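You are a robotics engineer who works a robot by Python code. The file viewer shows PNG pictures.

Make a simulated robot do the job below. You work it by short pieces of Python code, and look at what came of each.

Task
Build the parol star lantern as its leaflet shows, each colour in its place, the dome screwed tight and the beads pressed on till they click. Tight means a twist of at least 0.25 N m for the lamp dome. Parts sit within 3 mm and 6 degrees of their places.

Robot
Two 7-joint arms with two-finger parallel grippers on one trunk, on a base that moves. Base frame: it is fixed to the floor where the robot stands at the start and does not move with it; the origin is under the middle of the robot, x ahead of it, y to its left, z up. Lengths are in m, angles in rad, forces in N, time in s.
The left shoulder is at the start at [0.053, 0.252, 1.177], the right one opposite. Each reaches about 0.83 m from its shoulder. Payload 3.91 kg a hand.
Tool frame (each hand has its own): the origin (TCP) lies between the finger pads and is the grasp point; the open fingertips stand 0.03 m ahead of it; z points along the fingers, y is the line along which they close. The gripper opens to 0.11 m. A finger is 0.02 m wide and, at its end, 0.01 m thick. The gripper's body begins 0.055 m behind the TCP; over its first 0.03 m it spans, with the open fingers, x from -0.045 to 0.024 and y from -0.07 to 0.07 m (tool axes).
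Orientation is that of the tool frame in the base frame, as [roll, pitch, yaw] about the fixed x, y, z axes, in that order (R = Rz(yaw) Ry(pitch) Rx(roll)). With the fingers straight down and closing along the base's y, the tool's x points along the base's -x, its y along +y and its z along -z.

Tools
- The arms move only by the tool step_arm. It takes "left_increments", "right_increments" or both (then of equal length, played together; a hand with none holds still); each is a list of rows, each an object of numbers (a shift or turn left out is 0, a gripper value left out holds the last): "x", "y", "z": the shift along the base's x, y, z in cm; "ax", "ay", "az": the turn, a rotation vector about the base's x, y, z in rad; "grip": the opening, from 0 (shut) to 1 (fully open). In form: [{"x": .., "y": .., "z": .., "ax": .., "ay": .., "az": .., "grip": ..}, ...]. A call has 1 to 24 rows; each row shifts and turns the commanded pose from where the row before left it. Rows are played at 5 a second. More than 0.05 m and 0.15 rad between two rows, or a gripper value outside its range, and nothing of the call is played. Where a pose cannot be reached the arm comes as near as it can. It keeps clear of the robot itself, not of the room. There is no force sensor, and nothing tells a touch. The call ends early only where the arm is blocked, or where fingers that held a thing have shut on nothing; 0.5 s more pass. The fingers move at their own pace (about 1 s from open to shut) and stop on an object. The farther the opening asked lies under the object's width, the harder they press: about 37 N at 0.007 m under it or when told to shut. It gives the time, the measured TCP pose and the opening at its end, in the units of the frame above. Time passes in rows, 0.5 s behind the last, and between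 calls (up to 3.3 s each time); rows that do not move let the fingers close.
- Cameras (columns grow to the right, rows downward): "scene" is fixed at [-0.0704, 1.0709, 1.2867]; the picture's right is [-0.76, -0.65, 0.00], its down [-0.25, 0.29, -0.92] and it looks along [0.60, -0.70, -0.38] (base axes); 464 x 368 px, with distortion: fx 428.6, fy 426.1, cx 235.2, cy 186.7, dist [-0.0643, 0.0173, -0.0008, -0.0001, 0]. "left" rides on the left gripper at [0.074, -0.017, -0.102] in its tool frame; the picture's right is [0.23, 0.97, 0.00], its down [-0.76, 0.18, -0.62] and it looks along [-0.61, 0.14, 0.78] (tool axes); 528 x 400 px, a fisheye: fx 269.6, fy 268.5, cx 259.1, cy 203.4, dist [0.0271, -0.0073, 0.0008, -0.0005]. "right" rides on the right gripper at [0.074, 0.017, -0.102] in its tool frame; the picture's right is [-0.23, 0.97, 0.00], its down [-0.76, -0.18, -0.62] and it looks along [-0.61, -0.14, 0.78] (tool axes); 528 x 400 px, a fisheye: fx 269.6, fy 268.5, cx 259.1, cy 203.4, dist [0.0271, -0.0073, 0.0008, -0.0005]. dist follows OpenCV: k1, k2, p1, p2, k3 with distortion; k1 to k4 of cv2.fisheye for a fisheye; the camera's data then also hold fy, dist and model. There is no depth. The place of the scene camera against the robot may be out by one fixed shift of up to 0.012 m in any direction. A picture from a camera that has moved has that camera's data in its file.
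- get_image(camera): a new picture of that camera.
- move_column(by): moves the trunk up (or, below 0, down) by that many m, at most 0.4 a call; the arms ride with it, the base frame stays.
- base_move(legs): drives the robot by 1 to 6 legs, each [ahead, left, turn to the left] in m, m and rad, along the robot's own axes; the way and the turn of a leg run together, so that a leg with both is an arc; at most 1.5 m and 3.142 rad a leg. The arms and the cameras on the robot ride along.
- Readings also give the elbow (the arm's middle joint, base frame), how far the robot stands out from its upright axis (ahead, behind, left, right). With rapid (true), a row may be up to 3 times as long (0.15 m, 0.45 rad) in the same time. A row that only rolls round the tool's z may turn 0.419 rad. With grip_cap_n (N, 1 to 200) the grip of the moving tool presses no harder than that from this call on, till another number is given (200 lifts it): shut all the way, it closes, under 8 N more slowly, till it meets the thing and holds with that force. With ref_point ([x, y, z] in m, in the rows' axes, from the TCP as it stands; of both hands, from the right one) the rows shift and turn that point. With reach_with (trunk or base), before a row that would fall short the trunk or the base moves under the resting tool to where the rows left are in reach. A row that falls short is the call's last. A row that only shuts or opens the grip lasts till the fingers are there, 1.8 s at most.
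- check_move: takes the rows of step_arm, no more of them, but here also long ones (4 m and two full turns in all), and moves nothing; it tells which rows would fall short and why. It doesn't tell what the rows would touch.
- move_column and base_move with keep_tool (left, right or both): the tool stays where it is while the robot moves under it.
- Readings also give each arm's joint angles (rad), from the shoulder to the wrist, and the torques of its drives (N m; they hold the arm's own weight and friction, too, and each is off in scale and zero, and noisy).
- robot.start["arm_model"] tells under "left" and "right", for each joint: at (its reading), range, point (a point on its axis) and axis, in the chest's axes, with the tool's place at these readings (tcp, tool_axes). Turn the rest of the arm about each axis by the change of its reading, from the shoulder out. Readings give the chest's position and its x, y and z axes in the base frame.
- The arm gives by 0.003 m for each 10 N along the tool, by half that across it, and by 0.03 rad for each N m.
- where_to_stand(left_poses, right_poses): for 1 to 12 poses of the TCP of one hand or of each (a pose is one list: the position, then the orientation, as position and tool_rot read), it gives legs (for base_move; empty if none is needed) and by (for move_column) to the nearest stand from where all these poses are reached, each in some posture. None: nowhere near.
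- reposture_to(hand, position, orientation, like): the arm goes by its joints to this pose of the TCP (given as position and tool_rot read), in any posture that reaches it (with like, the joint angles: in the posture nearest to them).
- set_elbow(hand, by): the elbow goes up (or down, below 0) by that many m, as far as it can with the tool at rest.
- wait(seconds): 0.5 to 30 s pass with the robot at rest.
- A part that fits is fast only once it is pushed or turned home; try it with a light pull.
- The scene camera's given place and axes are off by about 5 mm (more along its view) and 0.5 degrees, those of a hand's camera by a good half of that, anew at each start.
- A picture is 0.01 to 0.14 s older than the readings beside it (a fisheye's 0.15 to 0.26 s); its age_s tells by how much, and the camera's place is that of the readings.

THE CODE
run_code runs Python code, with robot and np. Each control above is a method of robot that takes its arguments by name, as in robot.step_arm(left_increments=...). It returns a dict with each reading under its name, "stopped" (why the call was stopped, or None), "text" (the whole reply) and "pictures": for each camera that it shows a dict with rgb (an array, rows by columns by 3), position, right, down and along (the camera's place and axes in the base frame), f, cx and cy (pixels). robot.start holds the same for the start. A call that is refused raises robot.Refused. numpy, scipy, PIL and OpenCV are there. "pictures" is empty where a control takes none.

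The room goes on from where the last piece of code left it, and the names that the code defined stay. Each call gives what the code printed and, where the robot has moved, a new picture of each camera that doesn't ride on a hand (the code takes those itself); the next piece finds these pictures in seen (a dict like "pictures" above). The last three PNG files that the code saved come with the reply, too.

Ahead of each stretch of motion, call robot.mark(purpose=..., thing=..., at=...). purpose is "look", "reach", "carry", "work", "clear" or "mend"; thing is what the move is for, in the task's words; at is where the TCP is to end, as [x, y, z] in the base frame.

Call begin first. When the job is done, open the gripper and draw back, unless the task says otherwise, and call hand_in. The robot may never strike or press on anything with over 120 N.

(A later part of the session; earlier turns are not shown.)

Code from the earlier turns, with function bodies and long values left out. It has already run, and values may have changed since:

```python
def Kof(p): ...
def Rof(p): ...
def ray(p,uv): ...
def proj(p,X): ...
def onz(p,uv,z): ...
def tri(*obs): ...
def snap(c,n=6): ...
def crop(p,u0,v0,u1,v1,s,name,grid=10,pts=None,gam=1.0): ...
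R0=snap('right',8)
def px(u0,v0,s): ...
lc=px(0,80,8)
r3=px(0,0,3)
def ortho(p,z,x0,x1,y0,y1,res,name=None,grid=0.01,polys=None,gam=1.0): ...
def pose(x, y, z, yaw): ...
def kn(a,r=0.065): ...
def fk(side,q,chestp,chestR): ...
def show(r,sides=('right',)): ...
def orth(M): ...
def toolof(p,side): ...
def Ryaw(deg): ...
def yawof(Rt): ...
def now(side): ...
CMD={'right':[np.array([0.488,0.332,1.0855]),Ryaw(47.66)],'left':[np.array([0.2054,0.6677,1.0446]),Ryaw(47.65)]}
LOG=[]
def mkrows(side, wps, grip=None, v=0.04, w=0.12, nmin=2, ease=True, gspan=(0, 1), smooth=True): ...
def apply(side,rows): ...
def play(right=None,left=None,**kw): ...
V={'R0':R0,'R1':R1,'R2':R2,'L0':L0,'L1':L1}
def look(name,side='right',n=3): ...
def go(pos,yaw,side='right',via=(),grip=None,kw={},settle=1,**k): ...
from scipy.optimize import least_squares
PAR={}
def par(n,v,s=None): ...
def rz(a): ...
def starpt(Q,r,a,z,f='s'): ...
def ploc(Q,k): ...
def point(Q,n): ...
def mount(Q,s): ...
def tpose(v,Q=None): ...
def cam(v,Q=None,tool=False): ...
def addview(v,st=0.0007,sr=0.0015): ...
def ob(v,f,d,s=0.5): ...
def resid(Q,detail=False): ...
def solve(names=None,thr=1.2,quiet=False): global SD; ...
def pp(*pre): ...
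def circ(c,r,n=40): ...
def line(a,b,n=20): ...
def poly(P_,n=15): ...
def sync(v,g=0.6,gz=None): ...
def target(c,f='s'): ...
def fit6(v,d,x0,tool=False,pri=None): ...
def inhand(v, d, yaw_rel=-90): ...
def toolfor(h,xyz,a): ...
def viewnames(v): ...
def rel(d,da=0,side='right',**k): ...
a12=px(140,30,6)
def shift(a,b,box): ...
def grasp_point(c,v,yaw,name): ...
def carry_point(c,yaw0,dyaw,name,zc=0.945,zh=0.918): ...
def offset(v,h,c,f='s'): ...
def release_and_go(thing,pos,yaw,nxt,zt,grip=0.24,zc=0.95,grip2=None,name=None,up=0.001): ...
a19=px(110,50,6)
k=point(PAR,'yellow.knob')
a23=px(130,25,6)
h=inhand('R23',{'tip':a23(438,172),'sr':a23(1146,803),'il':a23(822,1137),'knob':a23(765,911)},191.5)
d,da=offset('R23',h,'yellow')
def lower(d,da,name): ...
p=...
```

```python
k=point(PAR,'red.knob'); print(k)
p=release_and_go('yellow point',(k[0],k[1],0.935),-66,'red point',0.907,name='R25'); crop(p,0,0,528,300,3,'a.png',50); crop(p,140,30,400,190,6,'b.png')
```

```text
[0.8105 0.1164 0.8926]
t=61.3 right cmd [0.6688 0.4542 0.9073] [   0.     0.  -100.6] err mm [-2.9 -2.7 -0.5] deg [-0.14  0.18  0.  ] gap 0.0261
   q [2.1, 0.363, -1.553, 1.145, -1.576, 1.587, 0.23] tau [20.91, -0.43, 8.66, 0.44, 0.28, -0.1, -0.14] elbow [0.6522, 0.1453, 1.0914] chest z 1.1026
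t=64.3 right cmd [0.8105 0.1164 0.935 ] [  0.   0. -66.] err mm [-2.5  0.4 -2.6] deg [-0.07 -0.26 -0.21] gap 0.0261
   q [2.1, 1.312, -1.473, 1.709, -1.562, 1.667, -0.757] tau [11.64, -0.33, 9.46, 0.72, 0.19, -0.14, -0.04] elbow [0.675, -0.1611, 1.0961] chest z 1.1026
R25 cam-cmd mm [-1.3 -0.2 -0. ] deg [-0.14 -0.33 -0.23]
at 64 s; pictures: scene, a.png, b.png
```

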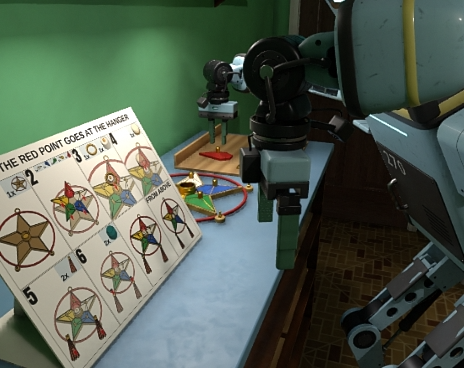

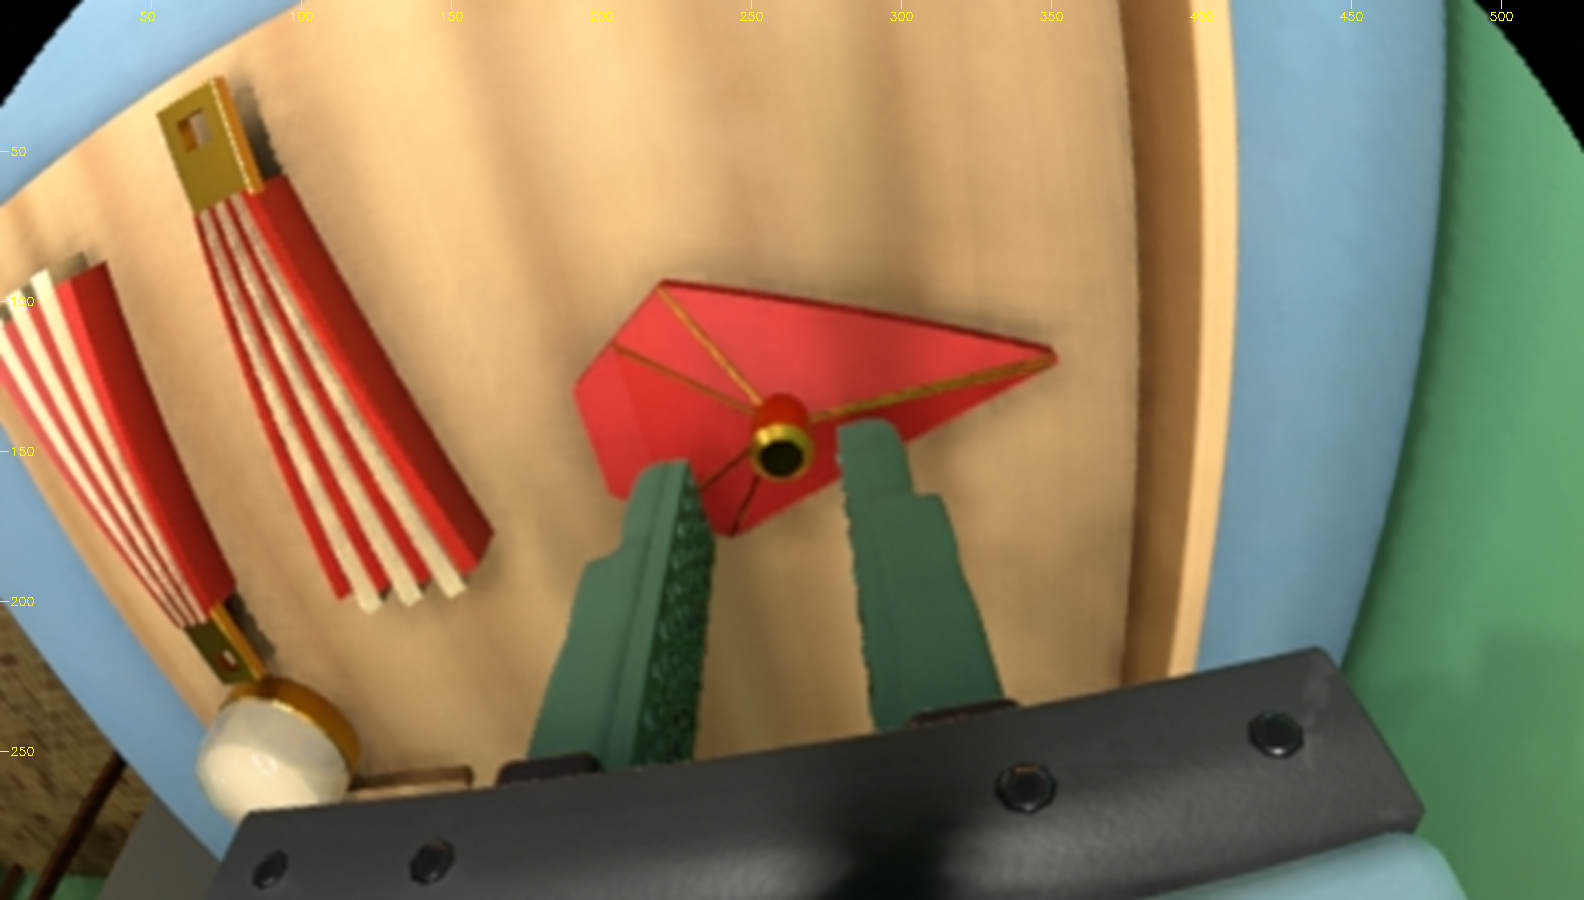

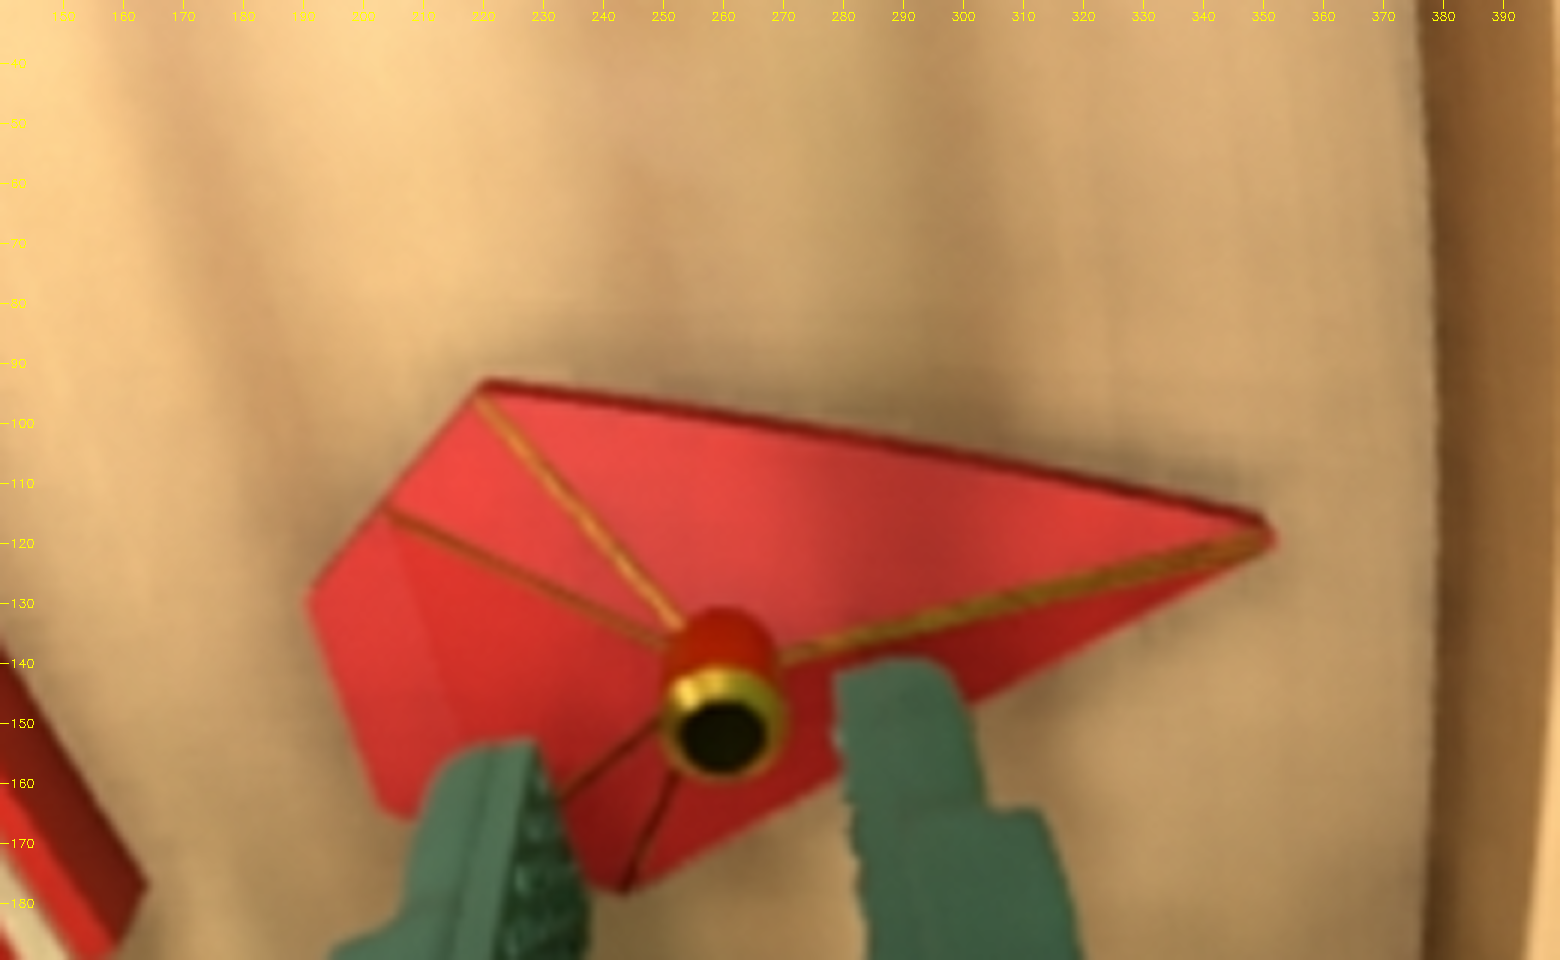

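```python
ob('R25',a12,{'red.tip':(1278,538),'red.sl':(478,393),'red.il':(303,601),'red.ir':(381,812),'red.sr':(622,897),'red.knob':(722,736)})
solve(thr=1.7); pp('right','R25','red')
p=grasp_point('red','R25',-66,'R26')
if LOG[-1][0]['right_finger_gap']>0.01:
    r,p=carry_point('red',-66,target('red')[1]-np.degrees(PAR['reda']),'R27',zc=0.953,zh=0.931); crop(p,110,50,370,210,6,'b.png'); crop(p,0,0,528,300,3,'c.png',50)
```

```text
rms px 0.4826638886220066
[]
righttx=-0.4(0.4); rightrx=-0.21d(0.09); rightty=0.7(0.2); rightry=0.02d(0.06); righttz=1.0(0.8); rightrz=-0.11d(0.06); redx=810.5(0.4); redy=116.5(0.4); reda=22.46d(0.19); R25tx=-0.1(0.4); R25rx=-0.01d(0.08); R25ty=-0.1(0.5); R25ry=-0.00d(0.08); R25tz=-0.1(0.5); R25rz=-0.01d(0.08)
t=66.7 right cmd [0.8105 0.1165 0.9072] [  0.   0. -66.] err mm [-1.5  0.  -0.2] deg [0.04 0.18 0.19] gap 0.0122
   q [2.07, 1.316, -1.525, 1.702, -1.573, 1.592, -0.775] tau [11.27, 0.85, 9.67, 0.78, 0.15, -0.25, -0.05] elbow [0.6736, -0.1615, 1.0923] chest z 1.1036
R26 cam-cmd mm [-0.8 -1.3  0.6] deg [-0.06  0.28  0.17]
t=70.2 right cmd [0.7364 0.4069 0.931 ] [  0.    0.  -69.4] err mm [-1.3 -0.7 -1.5] deg [-0.04 -0.05 -0.08] gap 0.0121
   q [2.117, 0.494, -1.527, 1.122, -1.578, 1.628, -0.469] tau [20.47, -0.01, 8.59, 0.87, 0.21, -0.2, -0.11] elbow [0.6712, 0.1041, 1.1035] chest z 1.1048
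R27 cam-cmd mm [-0.9 -1.6  1.1] deg [ 0.01  0.11 -0.04]
at 70 s; pictures: scene, b.png, c.png
```

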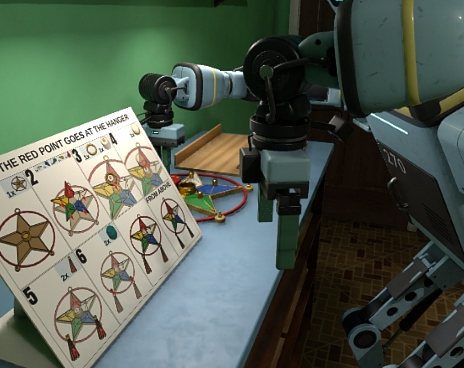

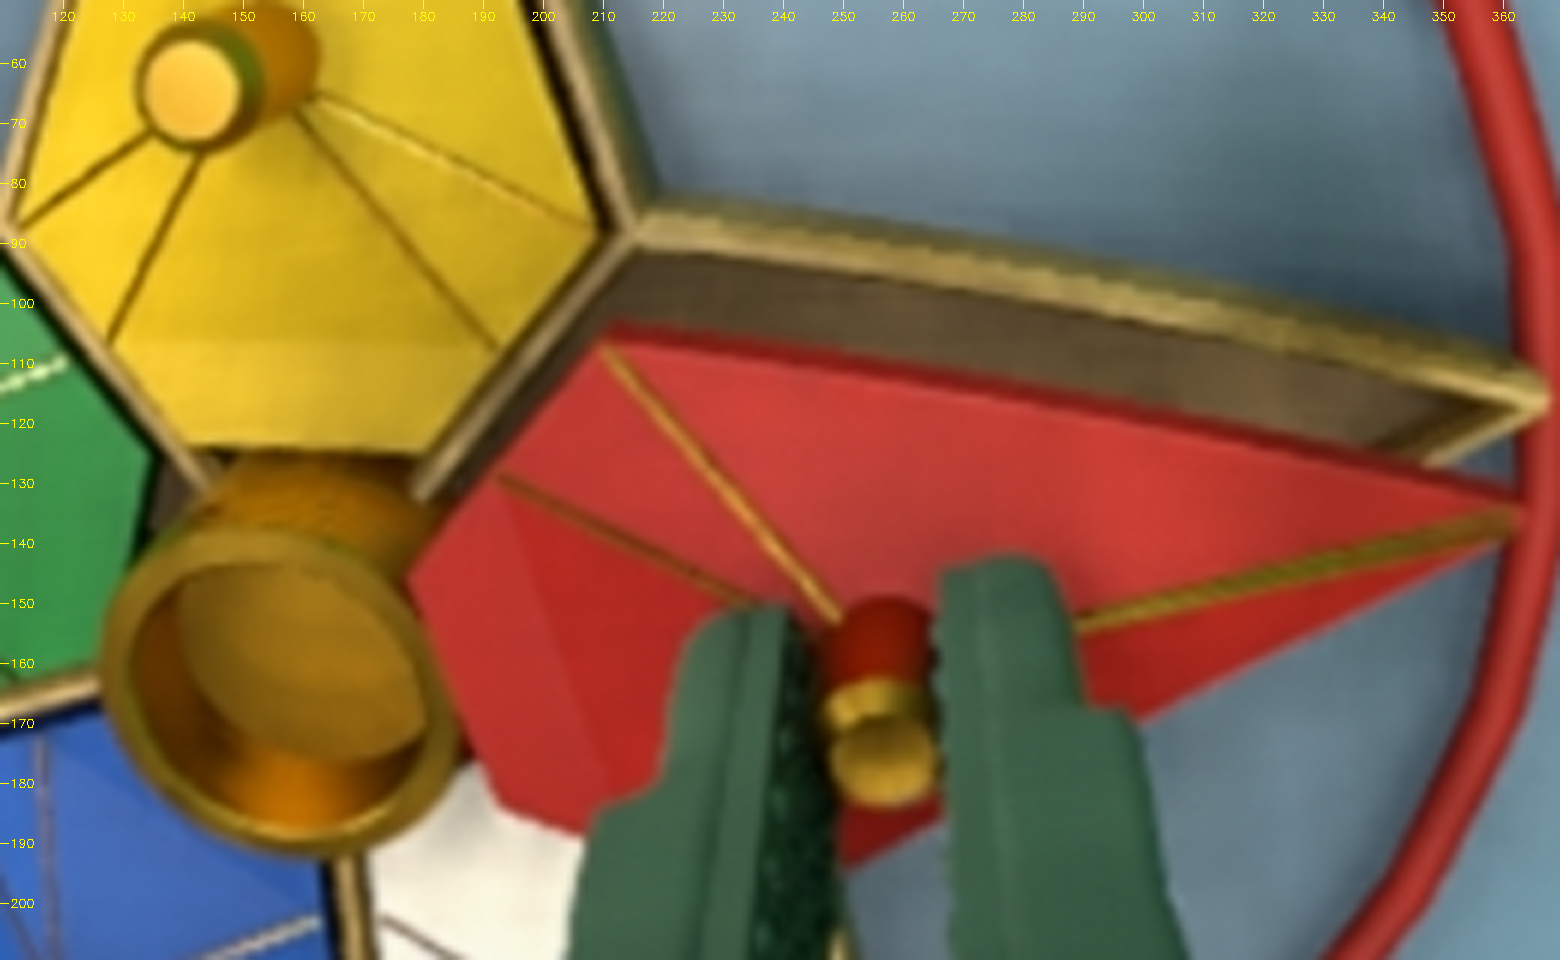

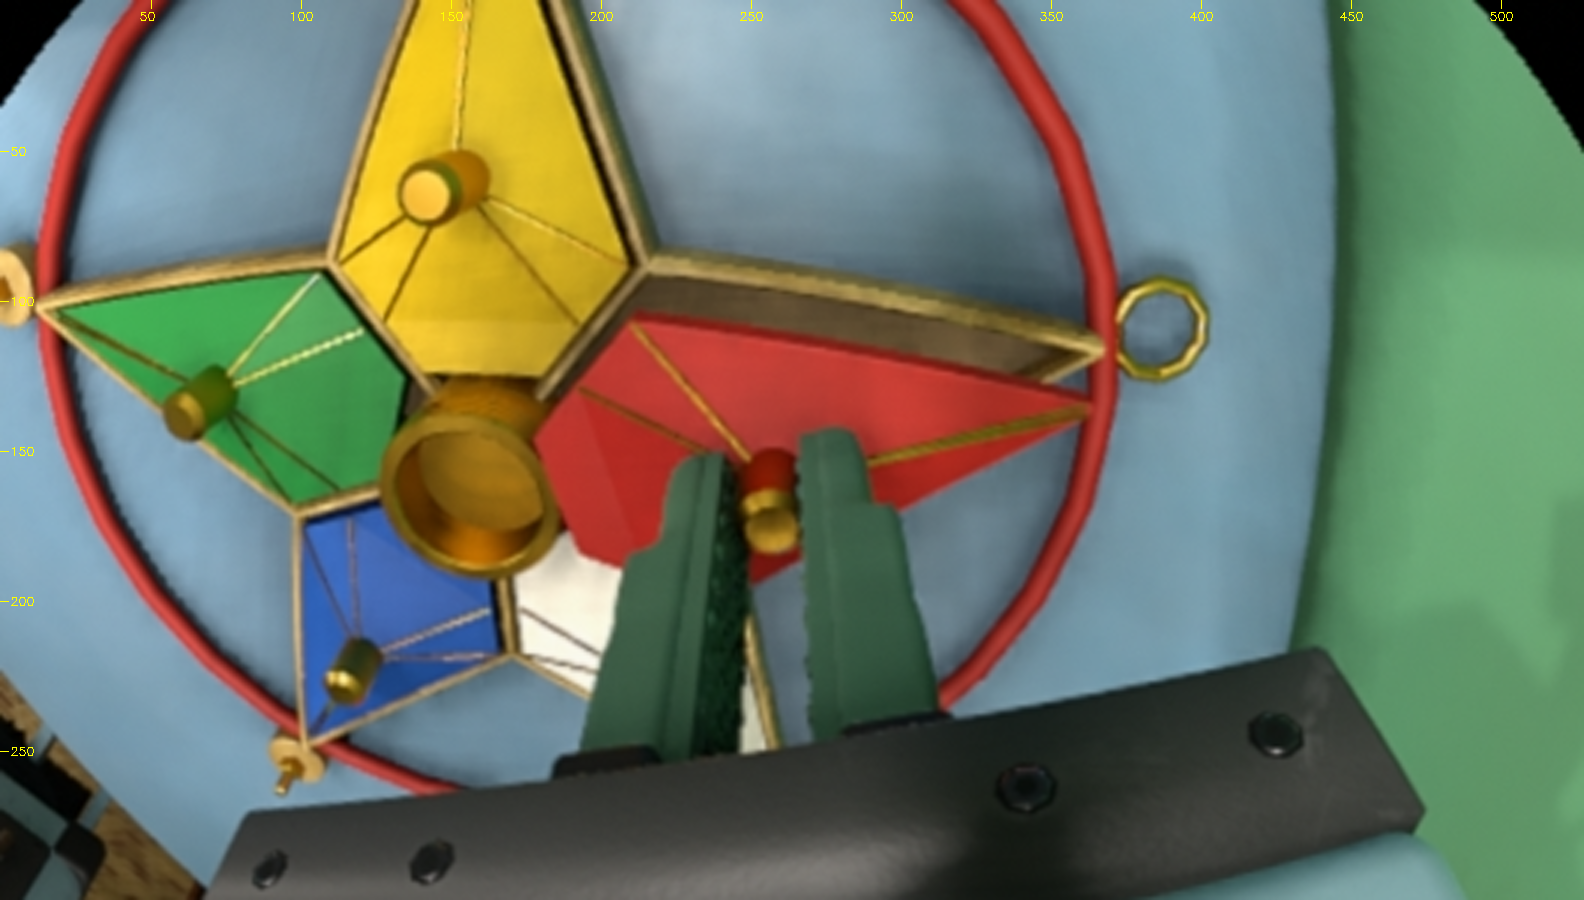

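```python
ob('R27',a19,{'in.RY':(633,236),'tip.R':(1549,404),'in.YG':(3,235),'hub':(281,691)},0.6)
ob('R27',r3,{'tip.G':(36,307),'in.GB':(297,514),'in.BW':(513,656),'pin.B':(281,790)},0.6)
solve(thr=1.7); pp('right','s','R27','z')
h=inhand('R27',{'tip':a19(1528,514),'sl':a19(600,344),'il':a19(407,580),'ir':a19(498,806),'knob':a19(884,762)},88.5)
d,da=offset('R27',h,'red')
if np.linalg.norm(d[:2])<0.004:
    p=lower(d,da,'R28'); crop(p,120,50,390,210,5,'a.png',gam=0.8)
crop(V['R13b'],15,55,145,250,7,'b.png')
crop(R0,235,170,365,255,10,'c.png')
```

```text
rms px 0.4862998991563113
[(('R27', 'in.YG'), array([-0.4, -1.7]))]
righttx=-0.4(0.4); rightrx=-0.21d(0.09); rightty=0.7(0.2); rightry=0.04d(0.06); righttz=1.0(0.8); rightrz=-0.12d(0.06); sx=669.9(0.3); sy=384.0(0.3); sa=19.07d(0.07); zr=866.2(0.9); zp=861.5(0.9); zpin=877.4(0.9); zh=882.6(0.9); ze=867.7(0.9); zk=892.6(0.9); R27tx=0.7(0.4); R27rx=0.00d(0.08); R27ty=-0.3(0.4); R27ry=-0.02d(0.08); R27tz=-0.5(0.5); R27rz=0.01d(0.07)
in hand mm [ -1.6  -0.1 -39.4] rpy [ 2.2 -0.2 88.4] res 0.5
panel [0.7355 0.4065 0.8921] [ 2.2 -0.1 19. ] need mm [  0.8   0.4 -25. ] deg 0.12
t=71.9 right cmd [0.7372 0.4073 0.906 ] [  0.    0.  -69.3] err mm [-1.9 -1.1 -0.4] deg [-0.04 -0.05 -0.19] gap 0.0121
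   q [2.079, 0.496, -1.536, 1.121, -1.595, 1.588, -0.473] tau [20.68, -0.14, 8.43, 0.66, 0.2, -0.13, -0.05] elbow [0.6708, 0.1073, 1.0892] chest z 1.1048
R28 cam-cmd mm [-0.4 -1.   0.8] deg [-0.09  0.03 -0.1 ]
at 72 s; pictures: scene, a.png, b.png, c.png
```

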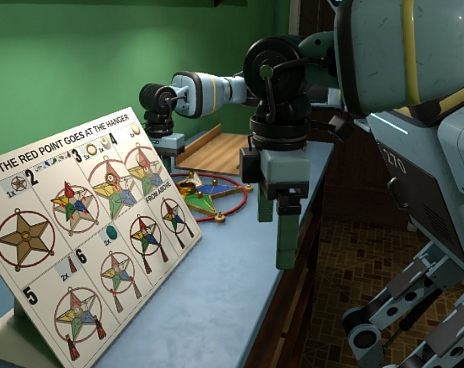

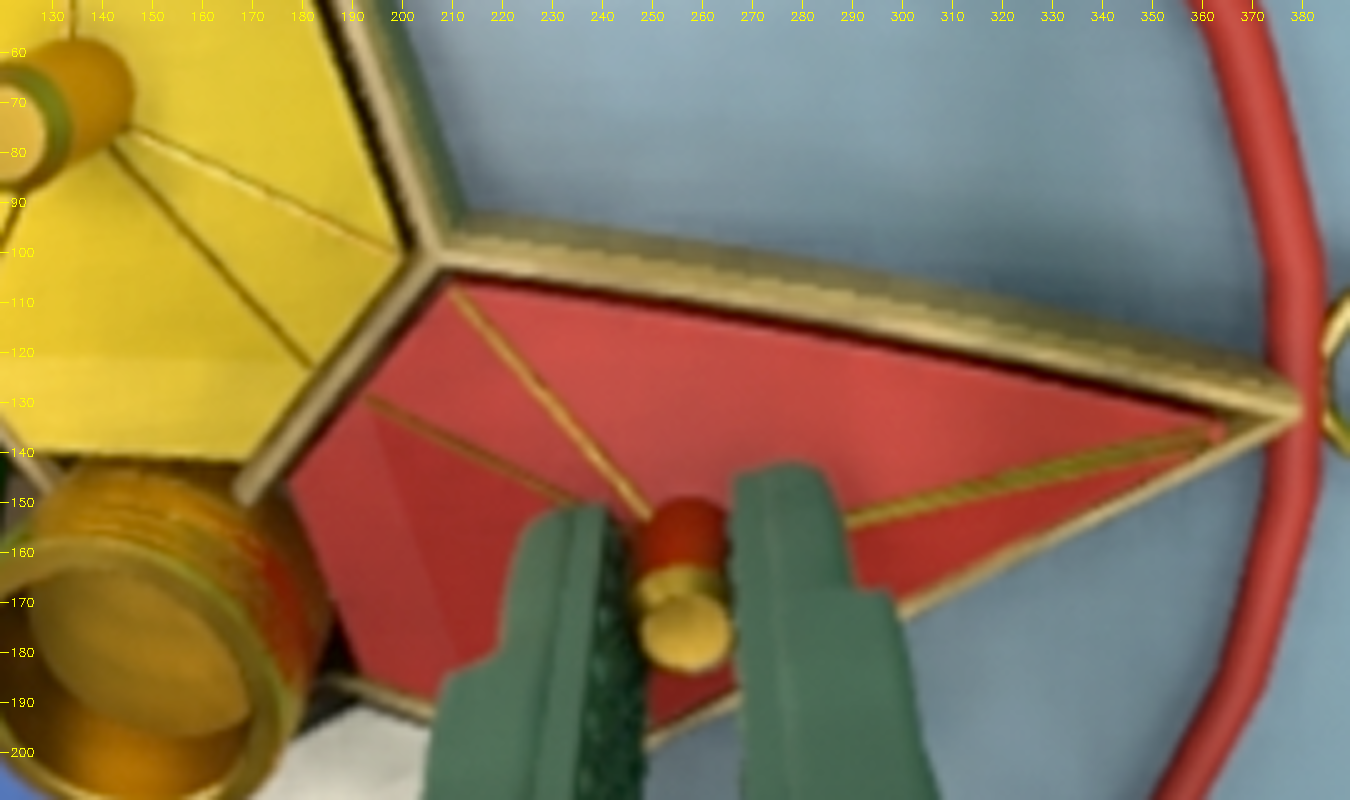

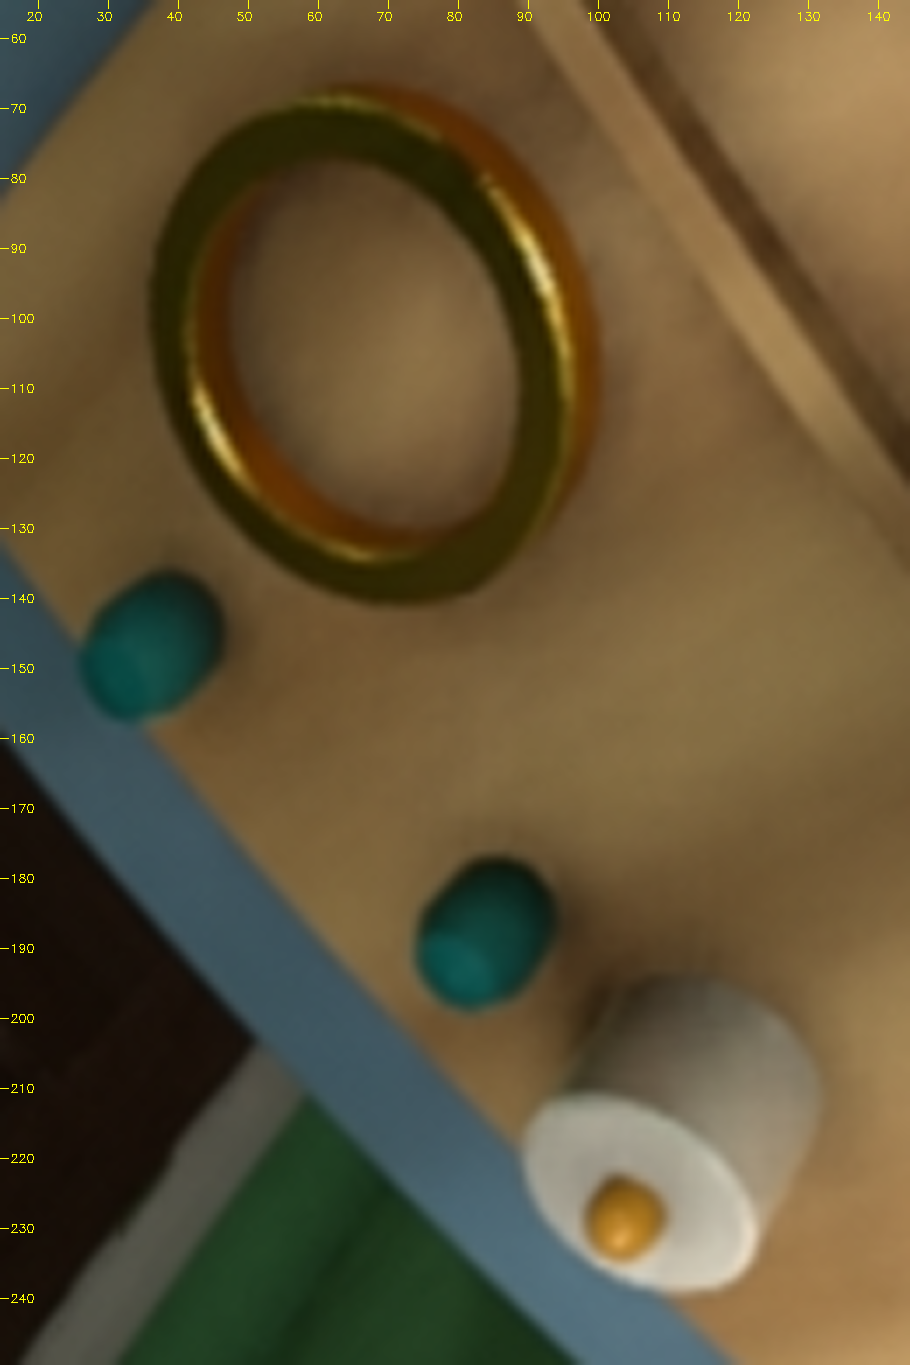

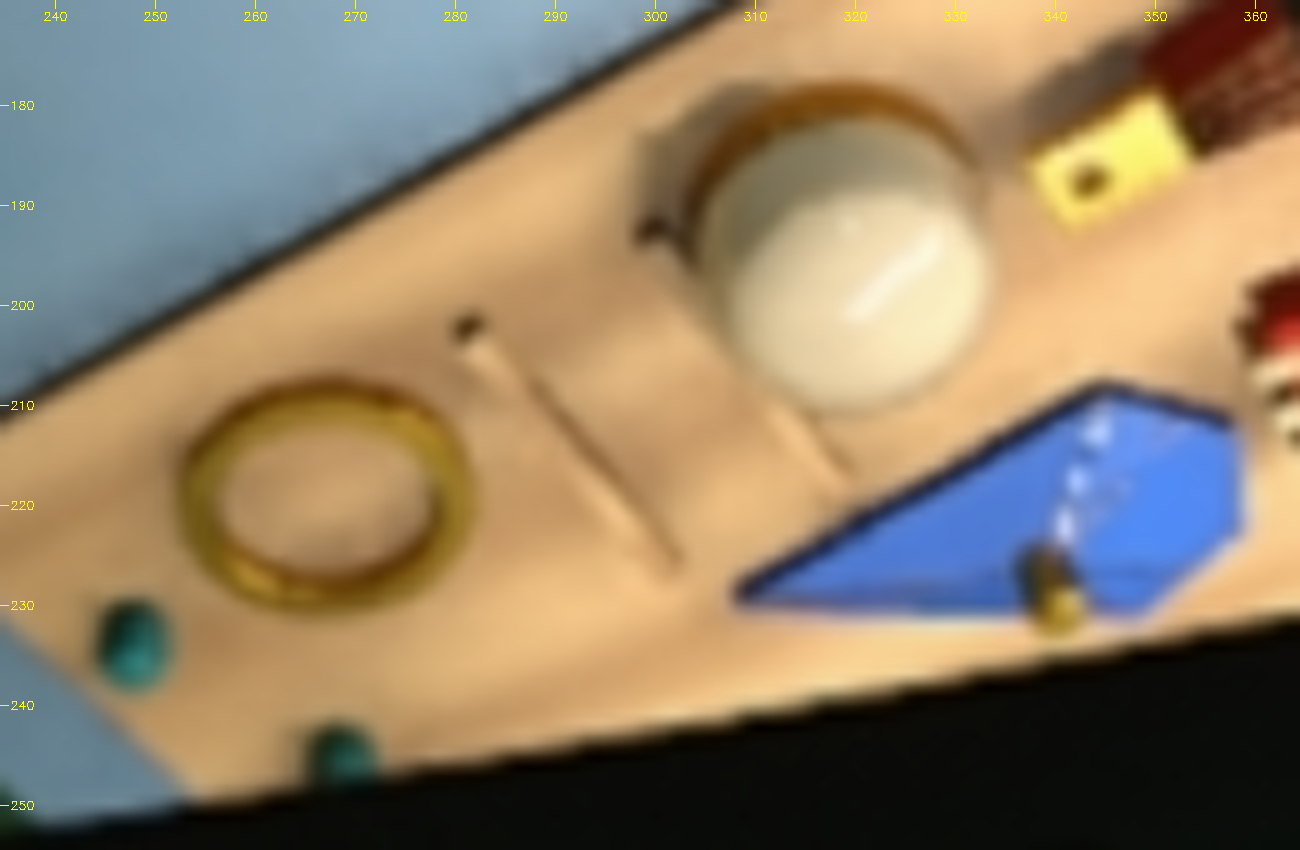

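```python
b13=px(15,55,7); c0_=px(235,170,10)
def fitcirc(obs_,z0,fixz=False,r0=None,tool=False):
    cs=[(cam(v,tool=tool),[f(*q) for q in pts]) for v,f,pts in obs_]
    P0=np.vstack([np.atleast_2d(onz(c,u,z0)) for c,u in cs]); m=P0.mean(0)
    def f(x):
        Pz=np.vstack([np.atleast_2d(onz(c,u,x[2])) for c,u in cs]); e=(np.linalg.norm(Pz[:,:2]-x[:2],axis=1)-x[3])/0.0004
        return np.r_[e,(x[2]-z0)/(1e-5 if fixz else 0.02),0 if r0 is None else (x[3]-r0)/1e-4]
    s=least_squares(f,[m[0],m[1],z0,r0 or np.linalg.norm(P0[:,:2]-m[:2],axis=1).mean()],x_scale=.001)
    print('circle',s.x,'rms mm',round(float(np.sqrt(np.mean(s.fun[:-2]**2))*.4),2)); return s.x
ring=fitcirc([('R13b',b13,[(150,305),(170,205),(230,125),(310,98),(400,113),(484,180),(540,270),(568,380),(556,490),(500,575),(400,604),(300,572),(215,490),(165,400)]),('R0',c0_,[(180,505),(205,570),(260,607),(325,618),(400,598),(455,555),(475,500),(440,425),(325,388),(220,425)])],0.868)
fitcirc([('R13b',b13,[(190,330),(205,245),(260,175),(335,155),(420,190),(490,270),(520,390),(500,490),(440,545),(365,556),(280,520),(215,435)])],ring[2],True)
lamp=fitcirc([('R13b',b13,[(524,1155),(545,1108),(595,1092),(670,1115),(730,1170),(756,1235),(735,1278),(690,1292),(610,1272),(550,1218)]),('R4',r3,[(84,30),(90,62),(125,87),(160,70),(177,25)])],0.885)
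print(point(PAR,'free.flame'))
fitcirc([('R13b',b13,[(610,995),(660,975),(720,980),(785,1020),(820,1085),(812,1130)])],0.862,False,lamp[3])
print(tri((cam('R13b'),b13(152,645)),(cam('R0'),c0_(133,644))),tri((cam('R13b'),b13(485,932)),(cam('L0'),lc(123,893))))
print(onz(cam('R13b'),b13(152,645),0.869),onz(cam('R13b'),b13(485,932),0.869))
```

```text
circle [ 0.7088 -0.1427  0.8672  0.03  ] rms mm 0.85
circle [ 0.7086 -0.1426  0.8672  0.0236] rms mm 0.19
circle [ 0.8121 -0.1346  0.8863  0.0165] rms mm 0.47
[ 0.8118 -0.1346  0.8903]
circle [ 0.8123 -0.1354  0.8612  0.0165] rms mm 0.32
(array([ 0.7363, -0.1901,  0.8688]), [0.8, 0.8]) (array([ 0.7826, -0.1545,  0.8687]), [0.1, 0.1])
[ 0.7355 -0.1889  0.869 ] [ 0.7824 -0.1542  0.869 ]
at 72 s; pictures: none, as the robot has not moved
```

```python
p=release_and_go('red point',(ring[0],ring[1],0.918),-69,'ring',0.893,name='R29',grip2=0.69); crop(p,0,0,528,300,3,'a.png',50); crop(p,160,70,360,230,7,'b.png')
```

```text
t=72.4 right cmd [0.7372 0.4073 0.907 ] [  0.    0.  -69.3] err mm [-1.5 -0.9 -0.3] deg [-0.04 -0.05 -0.19] gap 0.0262
   q [2.08, 0.496, -1.534, 1.121, -1.595, 1.59, -0.473] tau [20.78, 0.06, 8.46, 0.81, 0.21, -0.14, -0.07] elbow [0.6708, 0.1026, 1.0913] chest z 1.1048
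t=76.5 right cmd [ 0.7088 -0.1427  0.918 ] [  0.   0. -69.] err mm [-1.6 -2.6  0.1] deg [ 0.2   0.11 -0.08] gap 0.0763
   q [2.19, 2.159, -1.573, 2.147, -1.571, 1.663, -1.117] tau [-1.59, -1.74, 9.06, 1.07, 0.28, -0.09, -0.04] elbow [0.4758, -0.3474, 1.0801] chest z 1.1046
R29 cam-cmd mm [-0.3 -2.7  1.9] deg [0.18 0.11 0.02]
at 77 s; pictures: scene, a.png, b.png
```

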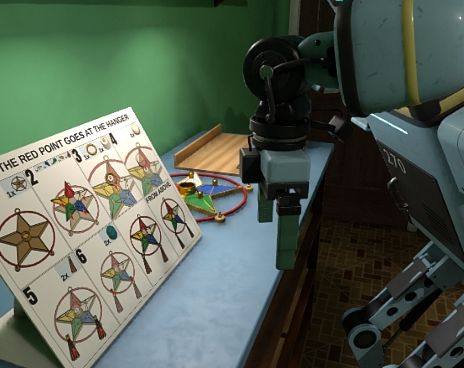

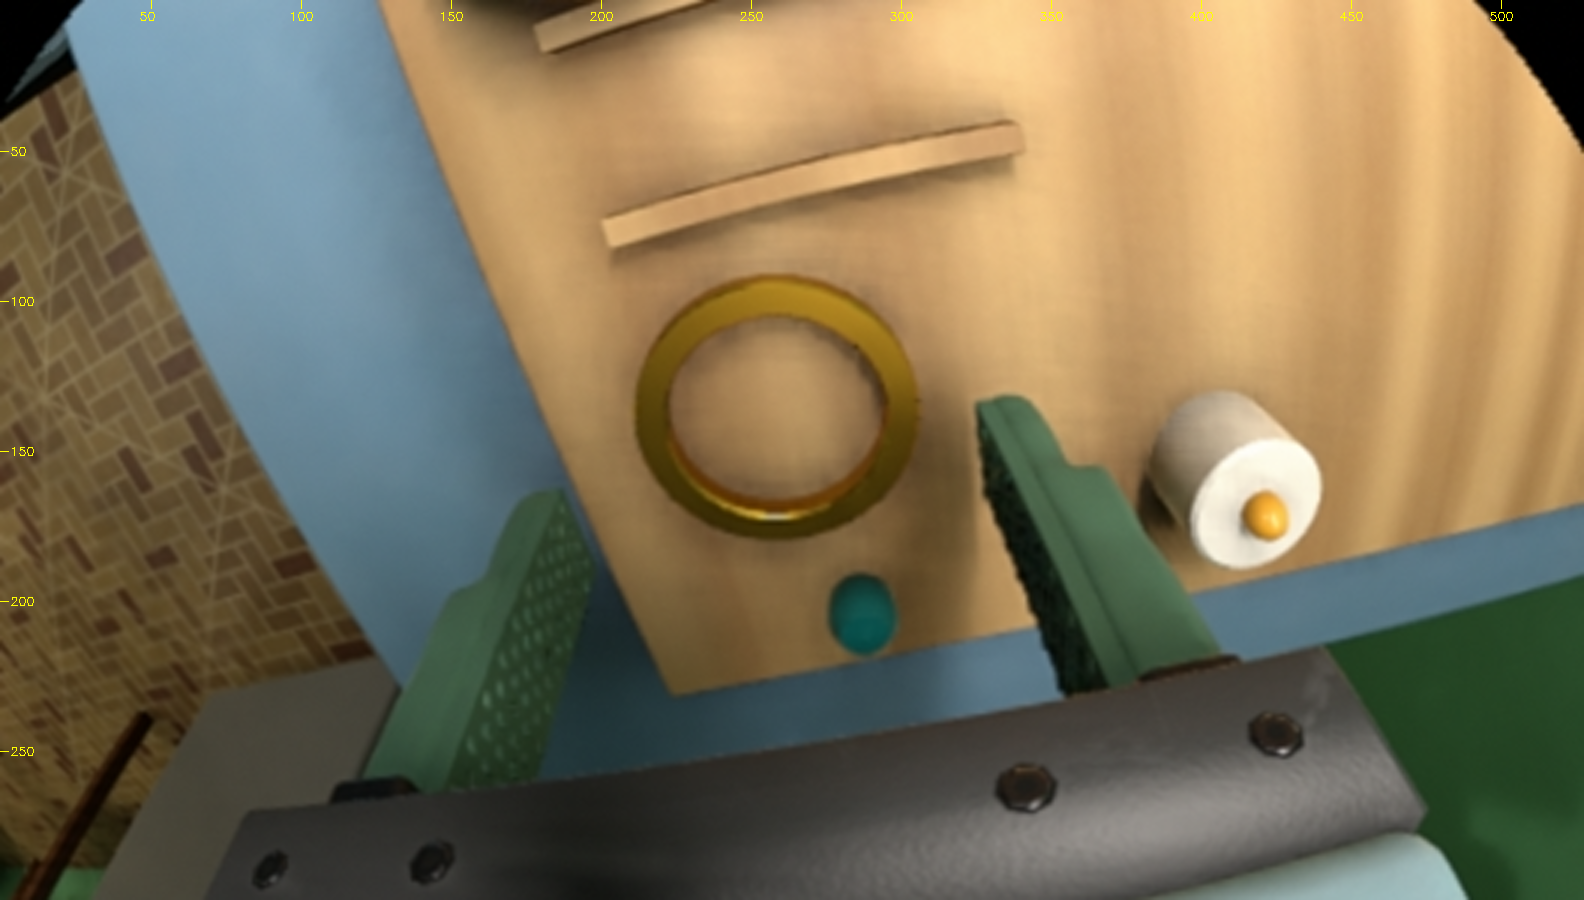

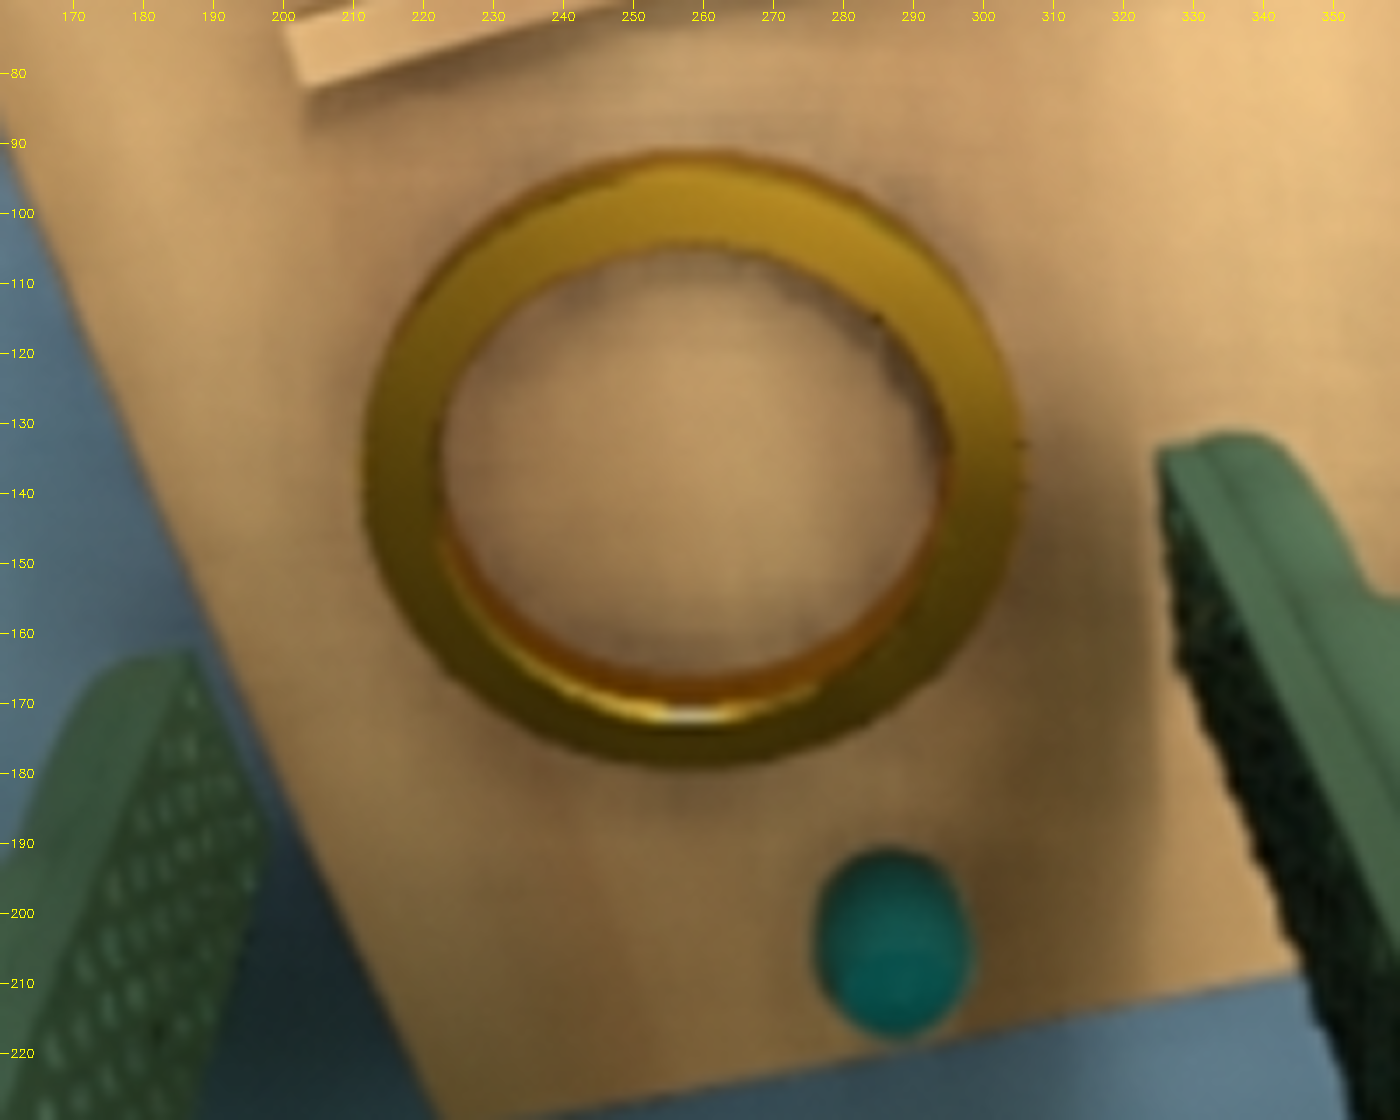

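```python
b29=px(160,70,7)
ob('R29',r3,{'free.flame':(1266,516)},0.6); solve(viewnames('R29')+['flamex','flamey','flamez'],quiet=True); pp('R29','flame')
o29=('R29',b29,[(362,480),(385,580),(450,678),(560,748),(685,771),(810,748),(925,680),(995,590),(1024,480),(1005,360),(378,375)])
i29=('R29',b29,[(443,440),(462,365),(520,298),(600,256),(688,244),(780,259),(860,303),(925,375),(948,440)])
ro=fitcirc([o29,('R13b',b13,[(150,305),(170,205),(230,125),(500,575),(400,604),(300,572),(215,490),(165,400)])],0.868)
ro=fitcirc([o29],0.8675,True); ri=fitcirc([i29],0.8675,True)
fitcirc([('R29',b29,[(450,500),(500,595),(590,660),(690,677),(790,660),(880,600),(932,510)])],0.862,True)
sync('R29',0.8)
c=(ro[:2]+ri[:2])/2
r=go((*c,0.8930),-69,v=0.01,settle=2)
p=look('R30'); crop(p,160,70,360,230,6,'a.png')
```

```text
flamex=811.8(0.5); flamey=-134.3(0.7); flamez=890.6(0.8); R29tx=-0.1(0.6); R29rx=-0.00d(0.09); R29ty=-0.2(0.5); R29ry=0.00d(0.08); R29tz=0.0(0.6); R29rz=-0.01d(0.09)
circle [ 0.7083 -0.1431  0.8657  0.0302] rms mm 0.26
circle [ 0.7081 -0.1424  0.8675  0.0298] rms mm 0.24
circle [ 0.7081 -0.1417  0.8675  0.0229] rms mm 0.24
circle [ 0.7081 -0.1423  0.862   0.0227] rms mm 0.09
t=77.8 right cmd [ 0.7081 -0.142   0.893 ] [  0.   0. -69.] err mm [-0.7 -0.2 -1.7] deg [ 0.18  0.17 -0.08] gap 0.0763
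   q [2.166, 2.152, -1.653, 2.145, -1.613, 1.571, -1.11] tau [-1.37, -1.29, 8.72, 0.89, 0.19, -0.23, -0.09] elbow [0.4779, -0.3472, 1.0804] chest z 1.1046
R30 cam-cmd mm [ 2.3 -0.4 -1.2] deg [0.21 0.15 0.11]
at 78 s; pictures: scene, a.png
```

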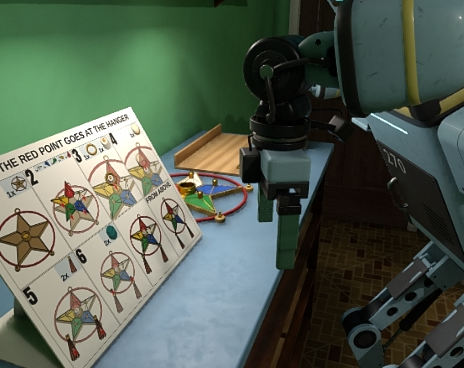

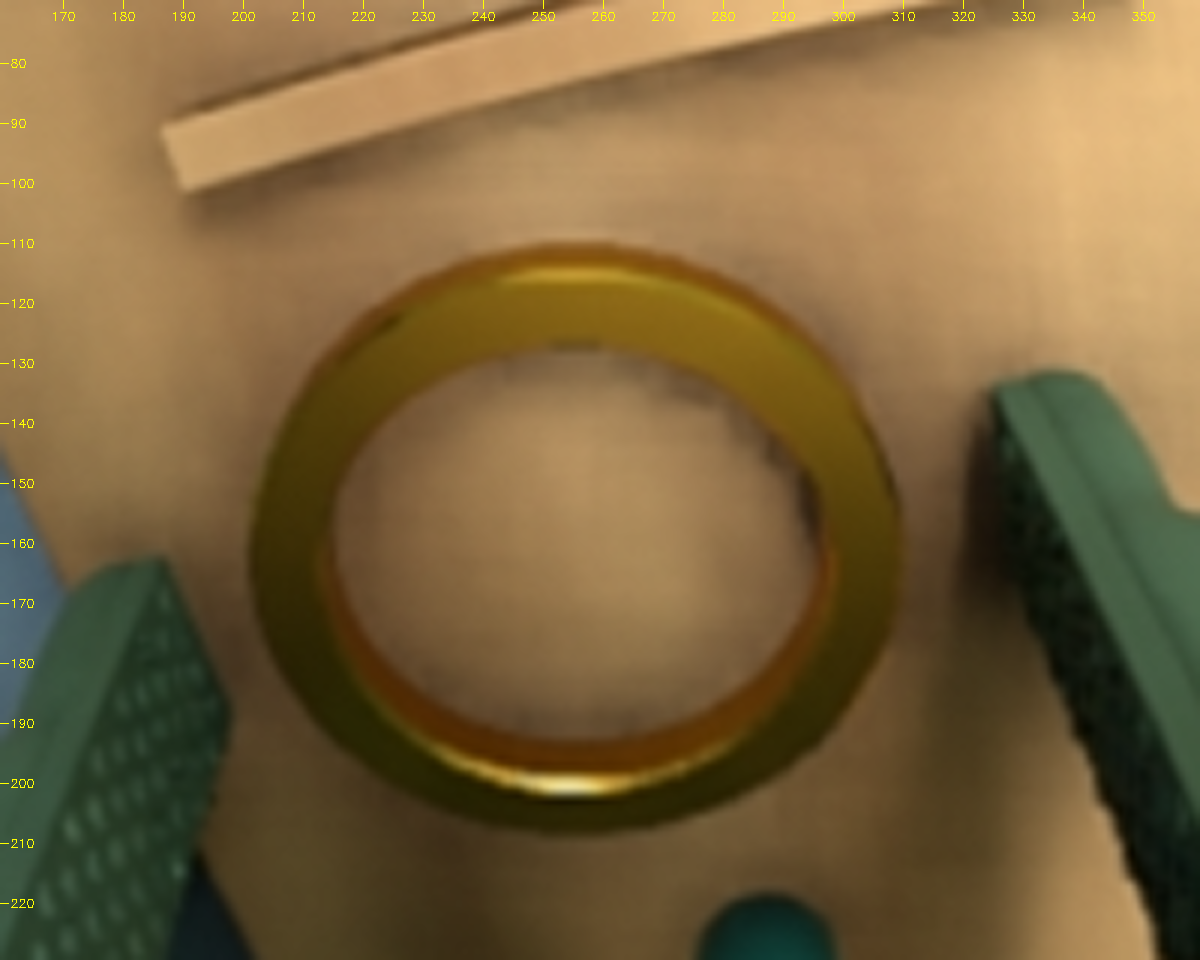

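```python
r=play(right=[{'grip':0.0}],grip_cap_n=10)
p=look('R31'); crop(p,160,70,360,230,6,'a.png')
def carry(thing,xy,zh,yaw,zt,name,zc=0.95,v=0.03):
    c0=CMD['right'][0].copy(); yaw0=yawof(CMD['right'][1])[2]; dyaw=yaw-yaw0
    u=np.r_[np.array(xy)-c0[:2],0]; u/=np.linalg.norm(u); e=np.r_[xy,zc]; s0=np.r_[c0[:2],zc]
    robot.mark(purpose='carry',thing=thing,at=[*xy,zt])
    r=go((*xy,zh),yaw,via=[(s0-[0,0,0.012],yaw0),(s0+u*0.015,yaw0+0.03*dyaw),((s0+e)/2,yaw0+dyaw/2),(e-u*0.015,yaw),(e-[0,0,0.010],yaw)],v=v,settle=3)
    return look(name)
hc=point(PAR,'hub')
if 0.055<r['right_finger_gap']<0.063:
    p=carry('ring',hc[:2],0.920,-69,0.898,'R32'); crop(p,160,70,360,230,7,'b.png'); crop(p,0,0,528,300,3,'c.png',50)
```

```text
t=79.4 right cmd [ 0.7081 -0.142   0.893 ] [  0.   0. -69.] err mm [-0.7 -0.2 -1.8] deg [ 0.18  0.17 -0.08] gap 0.0591
   q [2.166, 2.152, -1.653, 2.145, -1.613, 1.571, -1.11] tau [-1.02, -1.05, 8.82, 0.99, 0.23, -0.18, -0.09] elbow [0.4779, -0.3472, 1.0804] chest z 1.1046
R31 cam-cmd mm [ 2.4 -0.4 -1.2] deg [0.21 0.16 0.11]
t=84.3 right cmd [0.6699 0.384  0.92  ] [  0.   0. -69.] err mm [-2.8  0.9 -3.2] deg [ 0.    0.16 -0.08] gap 0.0588
   q [2.105, 0.586, -1.539, 1.47, -1.567, 1.606, -0.222] tau [19.08, 0.55, 9.44, 1.02, 0.22, -0.2, -0.08] elbow [0.682, 0.0765, 1.0959] chest z 1.1034
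R32 cam-cmd mm [-1.3 -0.2 -2.2] deg [-0.06  0.14 -0.05]
at 84 s; pictures: scene, a.png, b.png, c.png
```

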